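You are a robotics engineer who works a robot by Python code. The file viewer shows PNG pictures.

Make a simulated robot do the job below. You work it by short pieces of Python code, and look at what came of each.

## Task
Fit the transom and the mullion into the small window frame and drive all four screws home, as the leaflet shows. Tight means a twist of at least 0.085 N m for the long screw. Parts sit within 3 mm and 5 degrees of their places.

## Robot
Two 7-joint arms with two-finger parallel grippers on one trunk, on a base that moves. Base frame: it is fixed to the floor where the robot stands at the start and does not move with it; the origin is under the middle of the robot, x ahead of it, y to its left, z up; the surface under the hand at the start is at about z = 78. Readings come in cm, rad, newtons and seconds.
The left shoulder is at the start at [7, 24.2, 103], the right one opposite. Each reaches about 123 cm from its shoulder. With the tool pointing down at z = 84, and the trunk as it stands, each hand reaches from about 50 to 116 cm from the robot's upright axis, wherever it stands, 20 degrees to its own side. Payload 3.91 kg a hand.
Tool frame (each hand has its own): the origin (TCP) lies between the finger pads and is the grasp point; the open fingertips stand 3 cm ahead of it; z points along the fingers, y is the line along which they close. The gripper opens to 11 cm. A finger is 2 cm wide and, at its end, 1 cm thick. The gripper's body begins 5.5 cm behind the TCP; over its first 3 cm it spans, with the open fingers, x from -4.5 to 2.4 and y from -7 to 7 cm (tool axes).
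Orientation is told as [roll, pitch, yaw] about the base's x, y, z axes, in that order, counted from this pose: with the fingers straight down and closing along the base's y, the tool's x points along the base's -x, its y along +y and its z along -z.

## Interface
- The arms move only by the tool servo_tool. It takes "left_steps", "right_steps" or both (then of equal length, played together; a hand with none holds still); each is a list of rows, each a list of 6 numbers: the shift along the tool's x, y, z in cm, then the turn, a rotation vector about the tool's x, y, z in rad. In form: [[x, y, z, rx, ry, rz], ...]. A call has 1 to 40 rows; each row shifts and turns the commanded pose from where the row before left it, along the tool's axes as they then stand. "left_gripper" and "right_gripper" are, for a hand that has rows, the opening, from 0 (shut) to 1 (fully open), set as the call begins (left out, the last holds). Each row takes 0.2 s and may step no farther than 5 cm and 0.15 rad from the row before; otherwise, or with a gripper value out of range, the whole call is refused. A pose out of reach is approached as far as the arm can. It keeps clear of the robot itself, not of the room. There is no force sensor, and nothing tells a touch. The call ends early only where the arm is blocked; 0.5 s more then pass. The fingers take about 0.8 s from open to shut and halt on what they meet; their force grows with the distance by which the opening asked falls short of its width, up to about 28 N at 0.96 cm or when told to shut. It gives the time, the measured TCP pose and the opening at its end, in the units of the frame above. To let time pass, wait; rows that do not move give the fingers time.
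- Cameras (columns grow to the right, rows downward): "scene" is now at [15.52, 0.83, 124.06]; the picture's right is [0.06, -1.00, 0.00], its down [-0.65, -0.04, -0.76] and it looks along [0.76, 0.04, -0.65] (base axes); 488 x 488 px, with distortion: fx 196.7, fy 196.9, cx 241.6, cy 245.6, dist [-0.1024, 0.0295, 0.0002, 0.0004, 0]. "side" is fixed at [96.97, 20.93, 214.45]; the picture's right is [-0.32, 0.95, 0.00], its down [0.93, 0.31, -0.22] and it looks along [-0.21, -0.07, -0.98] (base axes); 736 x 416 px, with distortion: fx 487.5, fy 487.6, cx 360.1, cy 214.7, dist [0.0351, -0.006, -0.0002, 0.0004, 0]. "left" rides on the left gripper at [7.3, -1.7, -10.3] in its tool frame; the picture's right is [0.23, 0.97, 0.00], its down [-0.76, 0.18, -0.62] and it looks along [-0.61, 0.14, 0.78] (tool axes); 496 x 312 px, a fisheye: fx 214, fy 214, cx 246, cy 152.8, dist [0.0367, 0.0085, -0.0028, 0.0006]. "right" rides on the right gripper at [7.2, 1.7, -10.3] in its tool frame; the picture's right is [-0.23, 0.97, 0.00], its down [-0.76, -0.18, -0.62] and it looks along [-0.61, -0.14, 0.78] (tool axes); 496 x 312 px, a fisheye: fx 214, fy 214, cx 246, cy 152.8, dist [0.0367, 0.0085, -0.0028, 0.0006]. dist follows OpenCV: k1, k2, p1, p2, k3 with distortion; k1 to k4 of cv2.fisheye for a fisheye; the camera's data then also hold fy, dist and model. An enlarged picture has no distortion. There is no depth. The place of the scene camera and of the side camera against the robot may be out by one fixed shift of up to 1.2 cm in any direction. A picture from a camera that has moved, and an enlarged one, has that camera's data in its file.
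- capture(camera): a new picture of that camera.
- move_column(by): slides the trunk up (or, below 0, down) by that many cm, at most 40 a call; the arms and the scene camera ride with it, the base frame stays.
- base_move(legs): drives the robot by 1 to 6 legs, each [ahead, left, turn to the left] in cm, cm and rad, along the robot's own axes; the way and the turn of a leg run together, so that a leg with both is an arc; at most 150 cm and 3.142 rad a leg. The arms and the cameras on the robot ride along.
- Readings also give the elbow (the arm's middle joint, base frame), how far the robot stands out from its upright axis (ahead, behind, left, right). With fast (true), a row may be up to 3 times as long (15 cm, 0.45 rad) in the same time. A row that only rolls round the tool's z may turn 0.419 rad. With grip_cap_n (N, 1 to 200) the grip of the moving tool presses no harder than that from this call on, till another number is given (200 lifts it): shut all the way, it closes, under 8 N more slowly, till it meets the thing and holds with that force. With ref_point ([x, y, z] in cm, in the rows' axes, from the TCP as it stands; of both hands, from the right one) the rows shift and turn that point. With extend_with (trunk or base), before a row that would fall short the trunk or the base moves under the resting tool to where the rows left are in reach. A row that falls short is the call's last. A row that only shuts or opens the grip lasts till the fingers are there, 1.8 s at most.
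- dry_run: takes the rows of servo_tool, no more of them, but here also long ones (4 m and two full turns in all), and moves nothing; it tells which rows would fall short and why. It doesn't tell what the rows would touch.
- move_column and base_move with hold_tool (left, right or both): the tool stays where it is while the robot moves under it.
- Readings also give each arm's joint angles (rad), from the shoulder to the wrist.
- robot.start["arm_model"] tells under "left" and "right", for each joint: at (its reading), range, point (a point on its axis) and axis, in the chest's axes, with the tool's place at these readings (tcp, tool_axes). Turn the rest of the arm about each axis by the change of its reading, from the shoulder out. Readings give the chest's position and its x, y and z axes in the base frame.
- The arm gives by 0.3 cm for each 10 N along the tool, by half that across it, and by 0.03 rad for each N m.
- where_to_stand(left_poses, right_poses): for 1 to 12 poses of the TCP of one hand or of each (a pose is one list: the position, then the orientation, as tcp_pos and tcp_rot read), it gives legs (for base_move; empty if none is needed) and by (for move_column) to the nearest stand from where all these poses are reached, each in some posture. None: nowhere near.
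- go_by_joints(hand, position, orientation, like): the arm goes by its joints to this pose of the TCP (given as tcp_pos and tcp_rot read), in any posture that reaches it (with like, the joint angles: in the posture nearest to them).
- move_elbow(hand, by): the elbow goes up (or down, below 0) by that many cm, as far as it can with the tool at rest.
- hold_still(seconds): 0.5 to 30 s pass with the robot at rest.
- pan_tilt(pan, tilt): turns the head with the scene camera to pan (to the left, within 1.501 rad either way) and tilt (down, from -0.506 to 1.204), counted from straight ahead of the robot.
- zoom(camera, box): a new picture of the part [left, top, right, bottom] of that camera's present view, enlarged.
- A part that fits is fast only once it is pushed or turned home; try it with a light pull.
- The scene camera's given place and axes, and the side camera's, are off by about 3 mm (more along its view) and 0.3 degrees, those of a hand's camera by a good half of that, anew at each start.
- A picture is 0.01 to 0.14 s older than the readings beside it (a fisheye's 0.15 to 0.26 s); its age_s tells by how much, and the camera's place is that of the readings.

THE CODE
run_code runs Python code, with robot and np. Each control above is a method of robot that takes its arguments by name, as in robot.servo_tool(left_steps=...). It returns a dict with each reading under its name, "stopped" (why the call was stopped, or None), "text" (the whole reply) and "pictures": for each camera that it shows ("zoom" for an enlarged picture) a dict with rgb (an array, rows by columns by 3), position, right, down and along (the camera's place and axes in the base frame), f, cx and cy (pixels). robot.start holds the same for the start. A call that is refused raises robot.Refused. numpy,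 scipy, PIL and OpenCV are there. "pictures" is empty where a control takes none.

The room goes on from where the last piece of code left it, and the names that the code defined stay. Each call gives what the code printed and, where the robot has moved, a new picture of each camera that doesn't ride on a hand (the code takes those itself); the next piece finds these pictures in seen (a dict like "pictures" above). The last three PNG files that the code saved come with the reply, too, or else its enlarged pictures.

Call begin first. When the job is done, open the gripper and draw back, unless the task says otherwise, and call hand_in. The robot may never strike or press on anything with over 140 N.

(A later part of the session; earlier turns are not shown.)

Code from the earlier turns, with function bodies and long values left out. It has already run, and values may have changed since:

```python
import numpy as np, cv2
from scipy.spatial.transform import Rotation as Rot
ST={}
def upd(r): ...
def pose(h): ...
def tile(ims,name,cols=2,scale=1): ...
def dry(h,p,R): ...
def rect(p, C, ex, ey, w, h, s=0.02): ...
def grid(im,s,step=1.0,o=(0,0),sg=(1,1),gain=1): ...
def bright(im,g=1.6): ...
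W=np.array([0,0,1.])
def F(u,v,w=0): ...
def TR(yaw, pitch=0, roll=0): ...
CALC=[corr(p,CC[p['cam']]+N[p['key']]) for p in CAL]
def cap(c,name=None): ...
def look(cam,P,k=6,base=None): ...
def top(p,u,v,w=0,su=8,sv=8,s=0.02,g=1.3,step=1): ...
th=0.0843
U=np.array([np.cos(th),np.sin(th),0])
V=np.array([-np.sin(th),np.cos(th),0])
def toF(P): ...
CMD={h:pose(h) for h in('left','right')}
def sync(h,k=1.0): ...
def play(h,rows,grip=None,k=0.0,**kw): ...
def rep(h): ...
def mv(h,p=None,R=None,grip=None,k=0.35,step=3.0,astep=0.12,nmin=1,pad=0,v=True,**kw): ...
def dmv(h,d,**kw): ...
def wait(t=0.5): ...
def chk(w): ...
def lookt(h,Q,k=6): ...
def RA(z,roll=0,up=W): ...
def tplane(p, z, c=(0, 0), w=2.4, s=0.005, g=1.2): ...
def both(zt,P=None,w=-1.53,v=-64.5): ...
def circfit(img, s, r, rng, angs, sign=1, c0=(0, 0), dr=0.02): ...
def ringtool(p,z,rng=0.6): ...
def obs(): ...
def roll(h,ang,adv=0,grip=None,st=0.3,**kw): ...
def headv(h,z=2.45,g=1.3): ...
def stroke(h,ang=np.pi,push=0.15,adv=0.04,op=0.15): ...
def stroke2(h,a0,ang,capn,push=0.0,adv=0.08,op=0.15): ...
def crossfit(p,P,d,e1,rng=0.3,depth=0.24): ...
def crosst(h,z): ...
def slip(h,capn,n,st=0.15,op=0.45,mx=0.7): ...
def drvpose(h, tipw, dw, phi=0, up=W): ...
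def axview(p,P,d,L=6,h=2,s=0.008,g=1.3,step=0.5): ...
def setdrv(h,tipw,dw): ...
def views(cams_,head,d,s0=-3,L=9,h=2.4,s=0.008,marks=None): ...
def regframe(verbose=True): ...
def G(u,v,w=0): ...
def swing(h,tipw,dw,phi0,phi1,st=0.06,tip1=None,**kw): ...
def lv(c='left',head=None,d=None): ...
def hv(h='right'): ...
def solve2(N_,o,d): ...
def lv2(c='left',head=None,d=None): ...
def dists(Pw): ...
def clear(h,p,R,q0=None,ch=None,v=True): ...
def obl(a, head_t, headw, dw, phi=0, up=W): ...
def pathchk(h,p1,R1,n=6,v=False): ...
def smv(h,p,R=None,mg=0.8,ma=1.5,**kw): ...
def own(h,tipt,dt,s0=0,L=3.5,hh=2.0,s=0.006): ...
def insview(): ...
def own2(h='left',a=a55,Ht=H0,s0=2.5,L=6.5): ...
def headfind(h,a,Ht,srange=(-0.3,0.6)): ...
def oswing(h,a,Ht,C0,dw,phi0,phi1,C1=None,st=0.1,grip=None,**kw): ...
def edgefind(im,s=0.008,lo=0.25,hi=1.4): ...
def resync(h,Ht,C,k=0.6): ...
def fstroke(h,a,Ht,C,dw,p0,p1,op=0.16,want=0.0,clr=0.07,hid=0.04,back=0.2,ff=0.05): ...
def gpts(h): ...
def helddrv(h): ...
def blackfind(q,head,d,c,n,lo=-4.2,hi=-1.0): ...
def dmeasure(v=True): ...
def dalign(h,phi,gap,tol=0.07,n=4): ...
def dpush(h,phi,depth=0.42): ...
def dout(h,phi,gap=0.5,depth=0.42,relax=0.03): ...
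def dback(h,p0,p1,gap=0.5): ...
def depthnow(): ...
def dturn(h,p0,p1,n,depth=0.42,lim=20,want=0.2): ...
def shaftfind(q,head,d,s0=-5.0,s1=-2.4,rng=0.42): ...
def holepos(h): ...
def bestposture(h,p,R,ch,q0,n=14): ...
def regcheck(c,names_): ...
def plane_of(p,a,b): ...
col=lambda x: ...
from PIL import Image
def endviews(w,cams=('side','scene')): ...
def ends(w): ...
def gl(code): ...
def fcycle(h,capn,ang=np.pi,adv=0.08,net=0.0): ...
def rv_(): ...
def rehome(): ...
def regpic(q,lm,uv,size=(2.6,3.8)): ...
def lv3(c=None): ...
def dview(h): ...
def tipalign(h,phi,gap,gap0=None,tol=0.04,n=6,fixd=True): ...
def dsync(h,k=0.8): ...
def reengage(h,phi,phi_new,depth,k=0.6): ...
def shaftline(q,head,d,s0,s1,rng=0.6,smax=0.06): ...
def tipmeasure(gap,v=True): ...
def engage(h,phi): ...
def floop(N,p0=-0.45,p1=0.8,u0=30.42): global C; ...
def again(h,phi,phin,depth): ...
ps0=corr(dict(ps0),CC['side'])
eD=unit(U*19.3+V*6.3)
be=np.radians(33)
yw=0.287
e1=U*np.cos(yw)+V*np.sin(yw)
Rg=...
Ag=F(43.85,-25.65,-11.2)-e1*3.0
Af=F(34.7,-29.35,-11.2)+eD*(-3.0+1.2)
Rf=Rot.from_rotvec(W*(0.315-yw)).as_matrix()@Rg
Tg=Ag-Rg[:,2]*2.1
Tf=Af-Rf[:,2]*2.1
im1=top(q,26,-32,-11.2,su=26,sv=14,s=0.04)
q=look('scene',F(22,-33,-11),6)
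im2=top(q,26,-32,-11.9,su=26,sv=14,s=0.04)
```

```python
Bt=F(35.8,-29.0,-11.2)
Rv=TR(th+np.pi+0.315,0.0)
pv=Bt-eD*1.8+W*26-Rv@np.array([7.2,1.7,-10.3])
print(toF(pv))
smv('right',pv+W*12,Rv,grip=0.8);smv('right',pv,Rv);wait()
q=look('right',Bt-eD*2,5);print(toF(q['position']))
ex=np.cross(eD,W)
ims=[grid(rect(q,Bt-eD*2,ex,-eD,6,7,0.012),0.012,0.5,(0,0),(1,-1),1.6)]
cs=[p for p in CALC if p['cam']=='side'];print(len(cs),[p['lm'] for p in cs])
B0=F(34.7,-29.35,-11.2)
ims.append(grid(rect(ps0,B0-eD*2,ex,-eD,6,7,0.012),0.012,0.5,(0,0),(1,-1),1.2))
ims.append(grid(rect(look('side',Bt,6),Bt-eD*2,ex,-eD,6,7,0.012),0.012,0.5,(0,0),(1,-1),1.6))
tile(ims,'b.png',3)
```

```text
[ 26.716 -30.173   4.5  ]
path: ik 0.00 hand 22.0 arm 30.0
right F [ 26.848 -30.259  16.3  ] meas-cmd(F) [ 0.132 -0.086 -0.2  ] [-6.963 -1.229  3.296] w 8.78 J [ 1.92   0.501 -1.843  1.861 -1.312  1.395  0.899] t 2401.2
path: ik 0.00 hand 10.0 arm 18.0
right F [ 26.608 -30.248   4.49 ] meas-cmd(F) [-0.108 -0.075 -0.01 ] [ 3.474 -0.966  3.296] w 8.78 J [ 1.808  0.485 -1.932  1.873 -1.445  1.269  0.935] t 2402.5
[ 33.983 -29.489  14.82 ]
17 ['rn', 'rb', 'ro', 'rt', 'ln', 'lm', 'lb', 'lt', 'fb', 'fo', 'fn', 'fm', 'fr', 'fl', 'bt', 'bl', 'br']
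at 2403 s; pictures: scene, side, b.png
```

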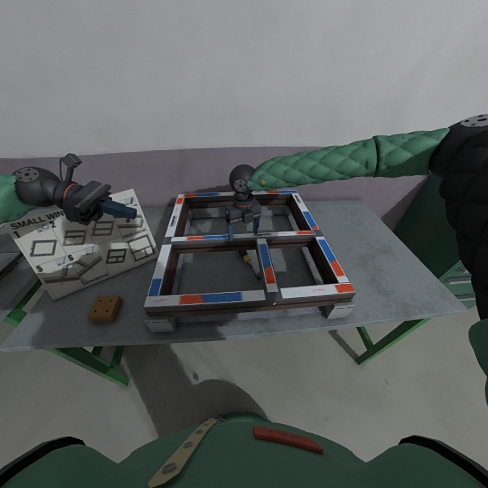

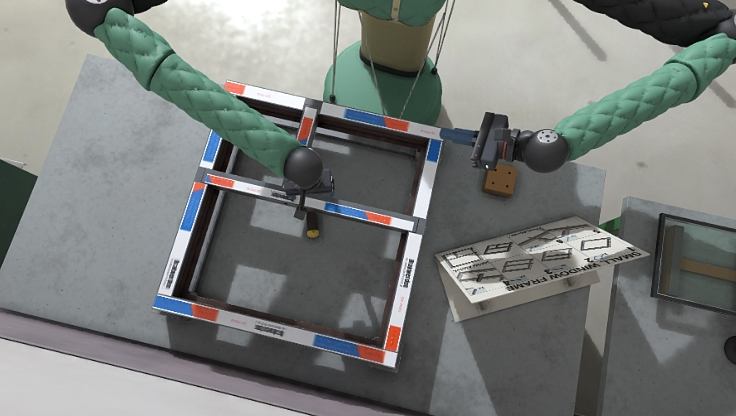

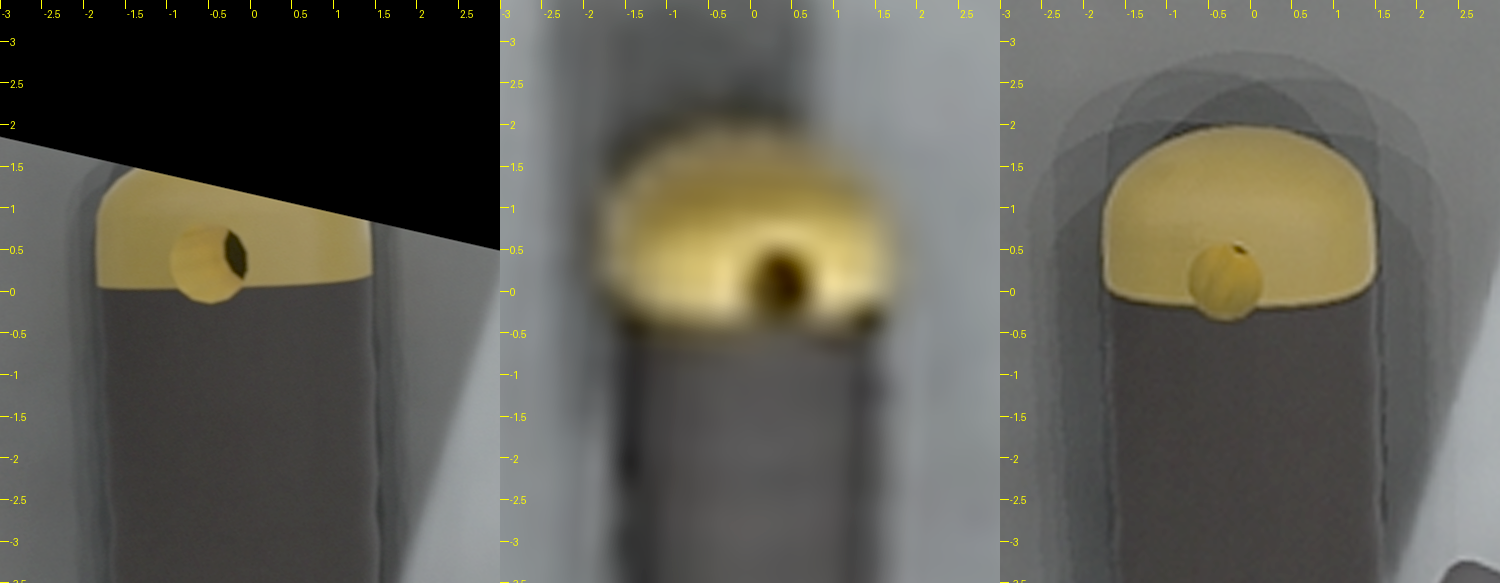

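```python
smv('right',pv+W*12,Rv)
Rq=TR(th+np.pi/2+np.pi,0.0)
smv('right',F(20,-66,12),TR(th-np.pi/2-0.9,0.35),grip=0.0);wait()
hR=G(28.05,-62.0,-1.52)
q=look('right',hR,5);print(toF(q['position']))
imR=cv2.resize(bright(q['rgb'],1.5),(400,400))
regframe()
ims=[]
for (u_,v_) in((28,-2),(28,-60),(2,-37),(27.3,-37)):
    ims.append(top(look('side',F(u_,v_,0),6),u_,v_,0,su=8,sv=8,s=0.02))
tile(ims,'b.png',4)
q=look('side',G(28.05,0.2,-1.5),6)
q2=look('scene',G(0,-37,-1.5),6)
tile([imR,cv2.resize(bright(q['rgb'][108:308,268:468],1.4),(400,400)),cv2.resize(bright(q2['rgb'][144:344,144:344],1.6),(400,400))],'c.png',3)
```

```text
path: ik 0.00 hand 12.0 arm 20.0
right F [ 26.69  -30.115  16.45 ] meas-cmd(F) [-0.027  0.058 -0.05 ] [ 3.474 -0.966  3.296] w 8.78 J [ 1.918  0.504 -1.841  1.866 -1.312  1.388  0.901] t 2404.4
path: ik 0.00 hand 15.8 arm 25.4
right F [ 19.989 -65.948  11.77 ] meas-cmd(F) [-0.011  0.052 -0.23 ] [-0.621  0.784 -1.504] w 0.0 J [ 1.883  1.283 -1.881  2.121 -1.534  1.164  0.082] t 2407.5
[ 23.362 -65.344  24.061]
frame shift [0.072 0.103 0.   ] 10 0.036662581054060756
at 2408 s; pictures: scene, side, b.png, c.png
```

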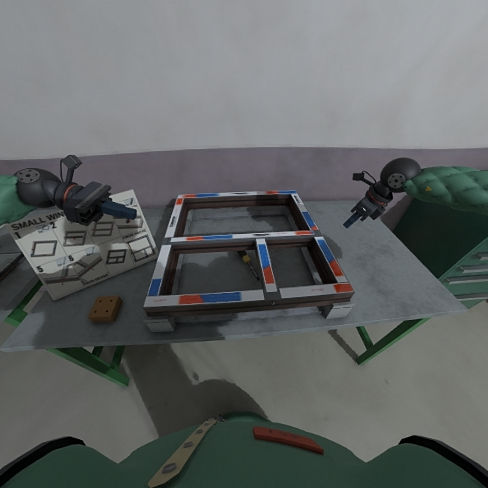

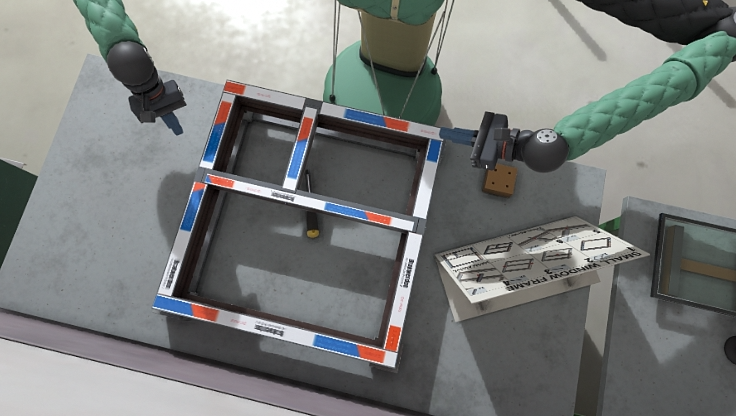

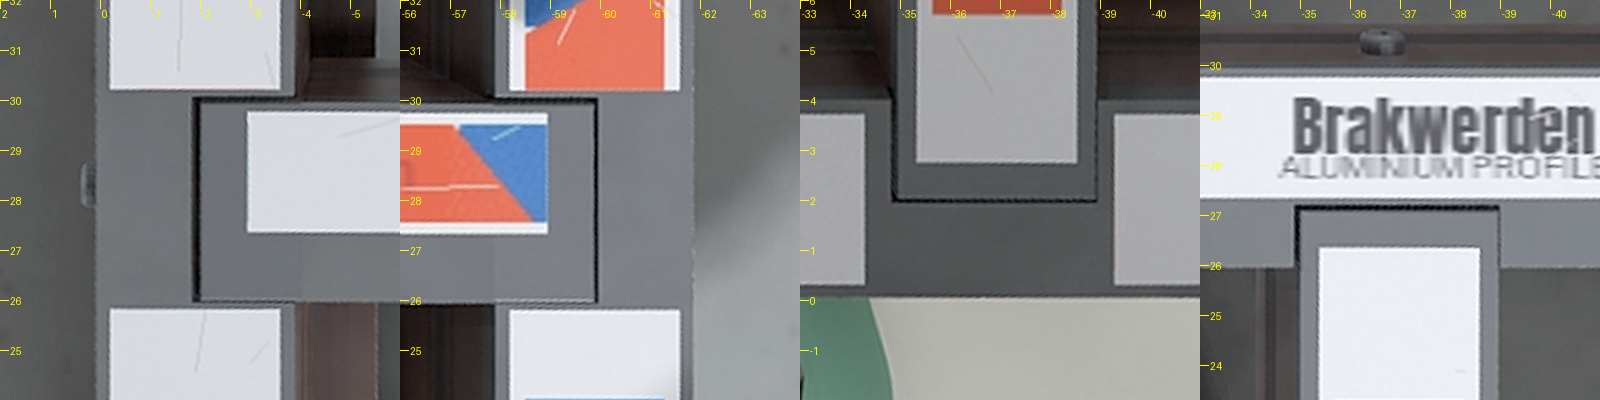

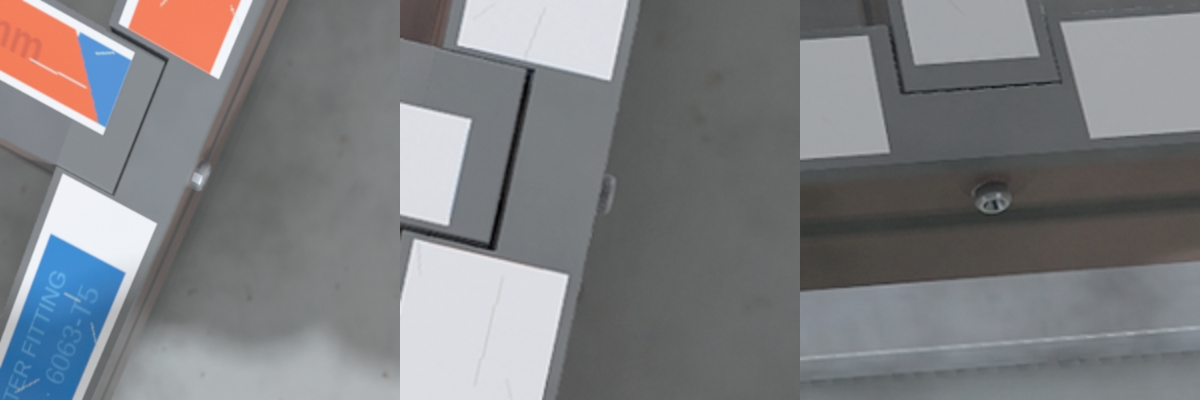

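```python
smv('right',F(0,-74,24),TR(th-np.pi/2),grip=1.0)
smv('left',F(0,6,26),CMD['left'][1],grip=1.0)
r=robot.base_move(legs=[[-12,0,0]]);upd(r);print(r['stopped'],r['robot x, y, heading'])
wait(2.0);sync('left');sync('right');rep('left');rep('right');regframe()
p=cap('side');Image.fromarray(cv2.resize(p['rgb'],(1472,832),interpolation=cv2.INTER_CUBIC)).save('b.png')
Image.fromarray(cv2.resize(robot.start['pictures']['side']['rgb'],(1472,832),interpolation=cv2.INTER_CUBIC)).save('c.png')
```

```text
path: ik 0.00 hand 18.4 arm 27.9
right F [ -0.087 -73.956  23.99 ] meas-cmd(F) [-0.087  0.044 -0.01 ] [-1.     0.001 -1.504] w 11.01 J [ 2.042  1.55  -1.681  2.321 -1.318  1.824 -0.845] t 2410.3
path: ik 0.00 hand 23.0 arm 26.2
left F [-0.111  5.93  25.88 ] meas-cmd(F) [-0.111 -0.07  -0.12 ] [ 0.607 -1.406 -0.216] w 10.99 J [ 1.368  1.784 -1.272  2.407  2.819 -1.025  1.831] t 2412.3
None [-13.45, -0.84, 0.002]
left F [-11.924   6.858  25.85 ] meas-cmd(F) [0. 0. 0.] [ 0.  0. -0.] w 10.99 J [ 1.368  1.784 -1.272  2.405  2.819 -1.025  1.831] t 2416.2
right F [-12.186 -73.074  24.01 ] meas-cmd(F) [0. 0. 0.] [ 0. -0.  0.] w 11.01 J [ 2.044  1.546 -1.677  2.316 -1.312  1.827 -0.843] t 2416.2
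frame shift [0.073 0.103 0.   ] 9 0.03492383776413431
at 2416 s; pictures: scene, side, b.png, c.png
```

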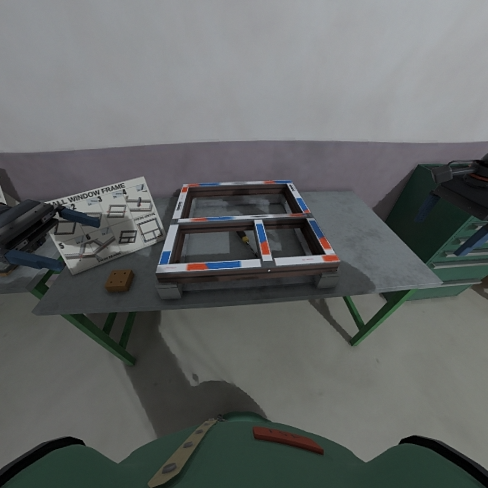

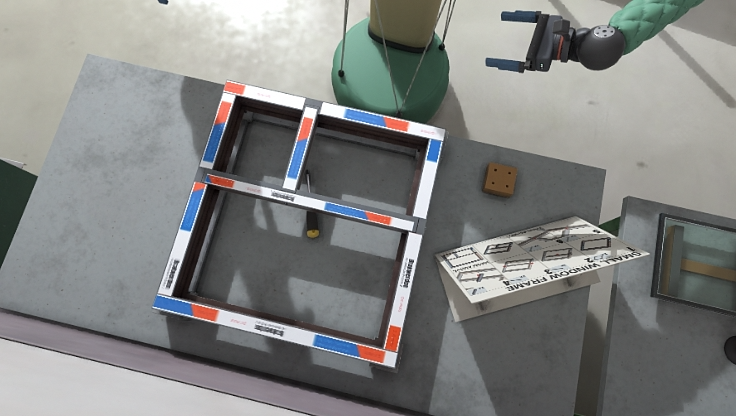

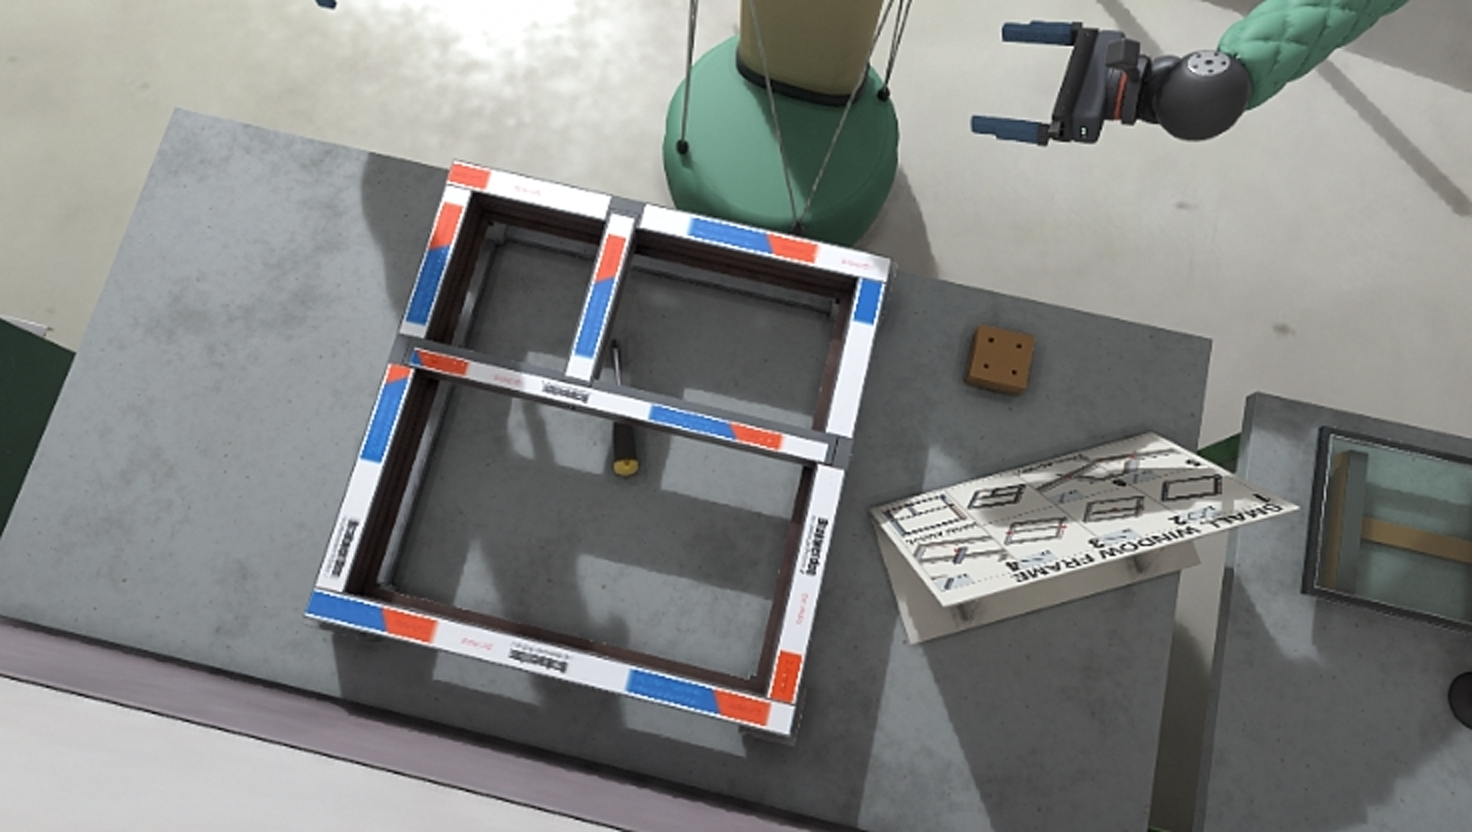

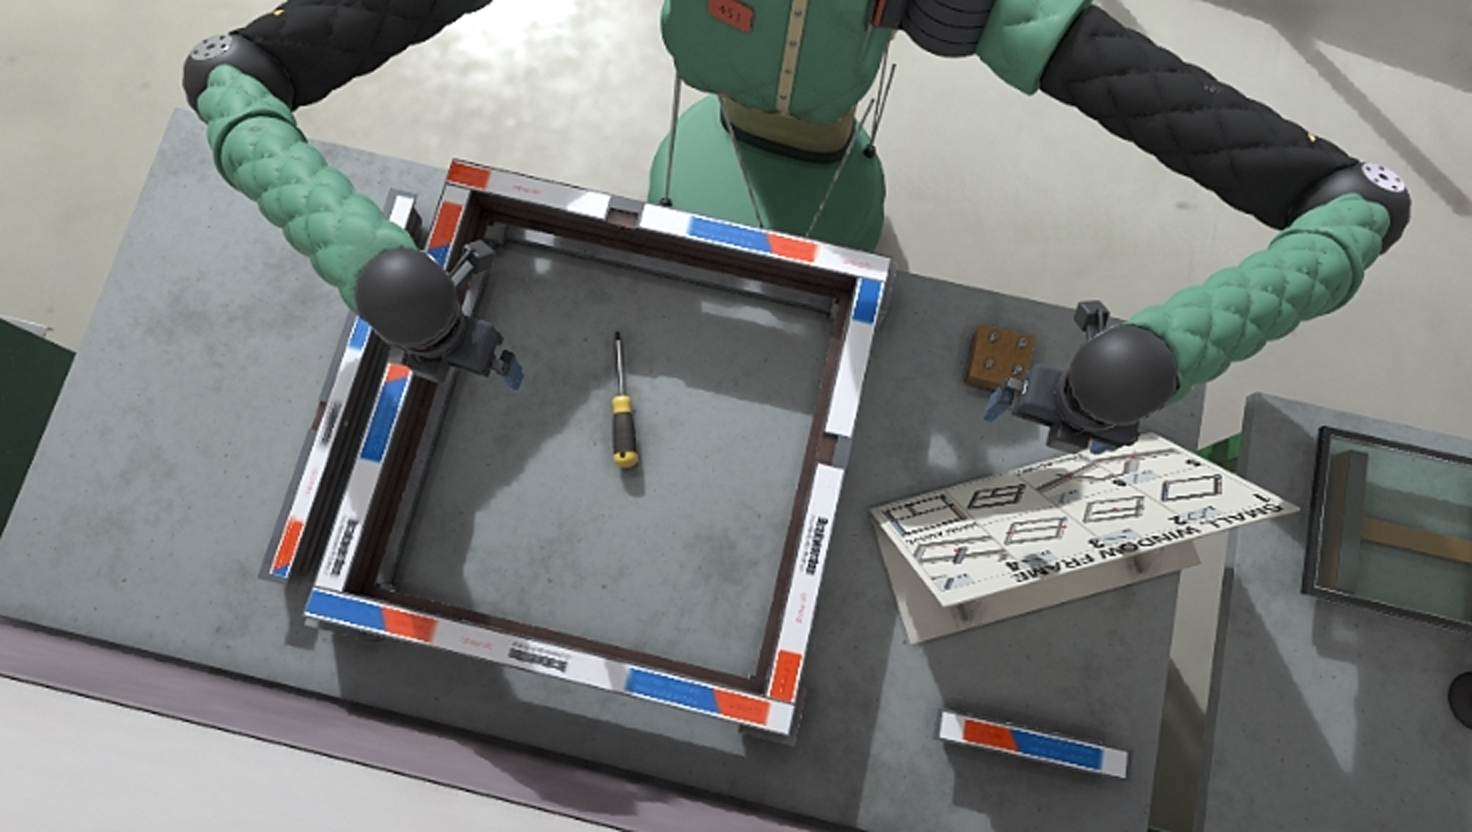

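Request:
hand_in()

```text
Handed in.
```

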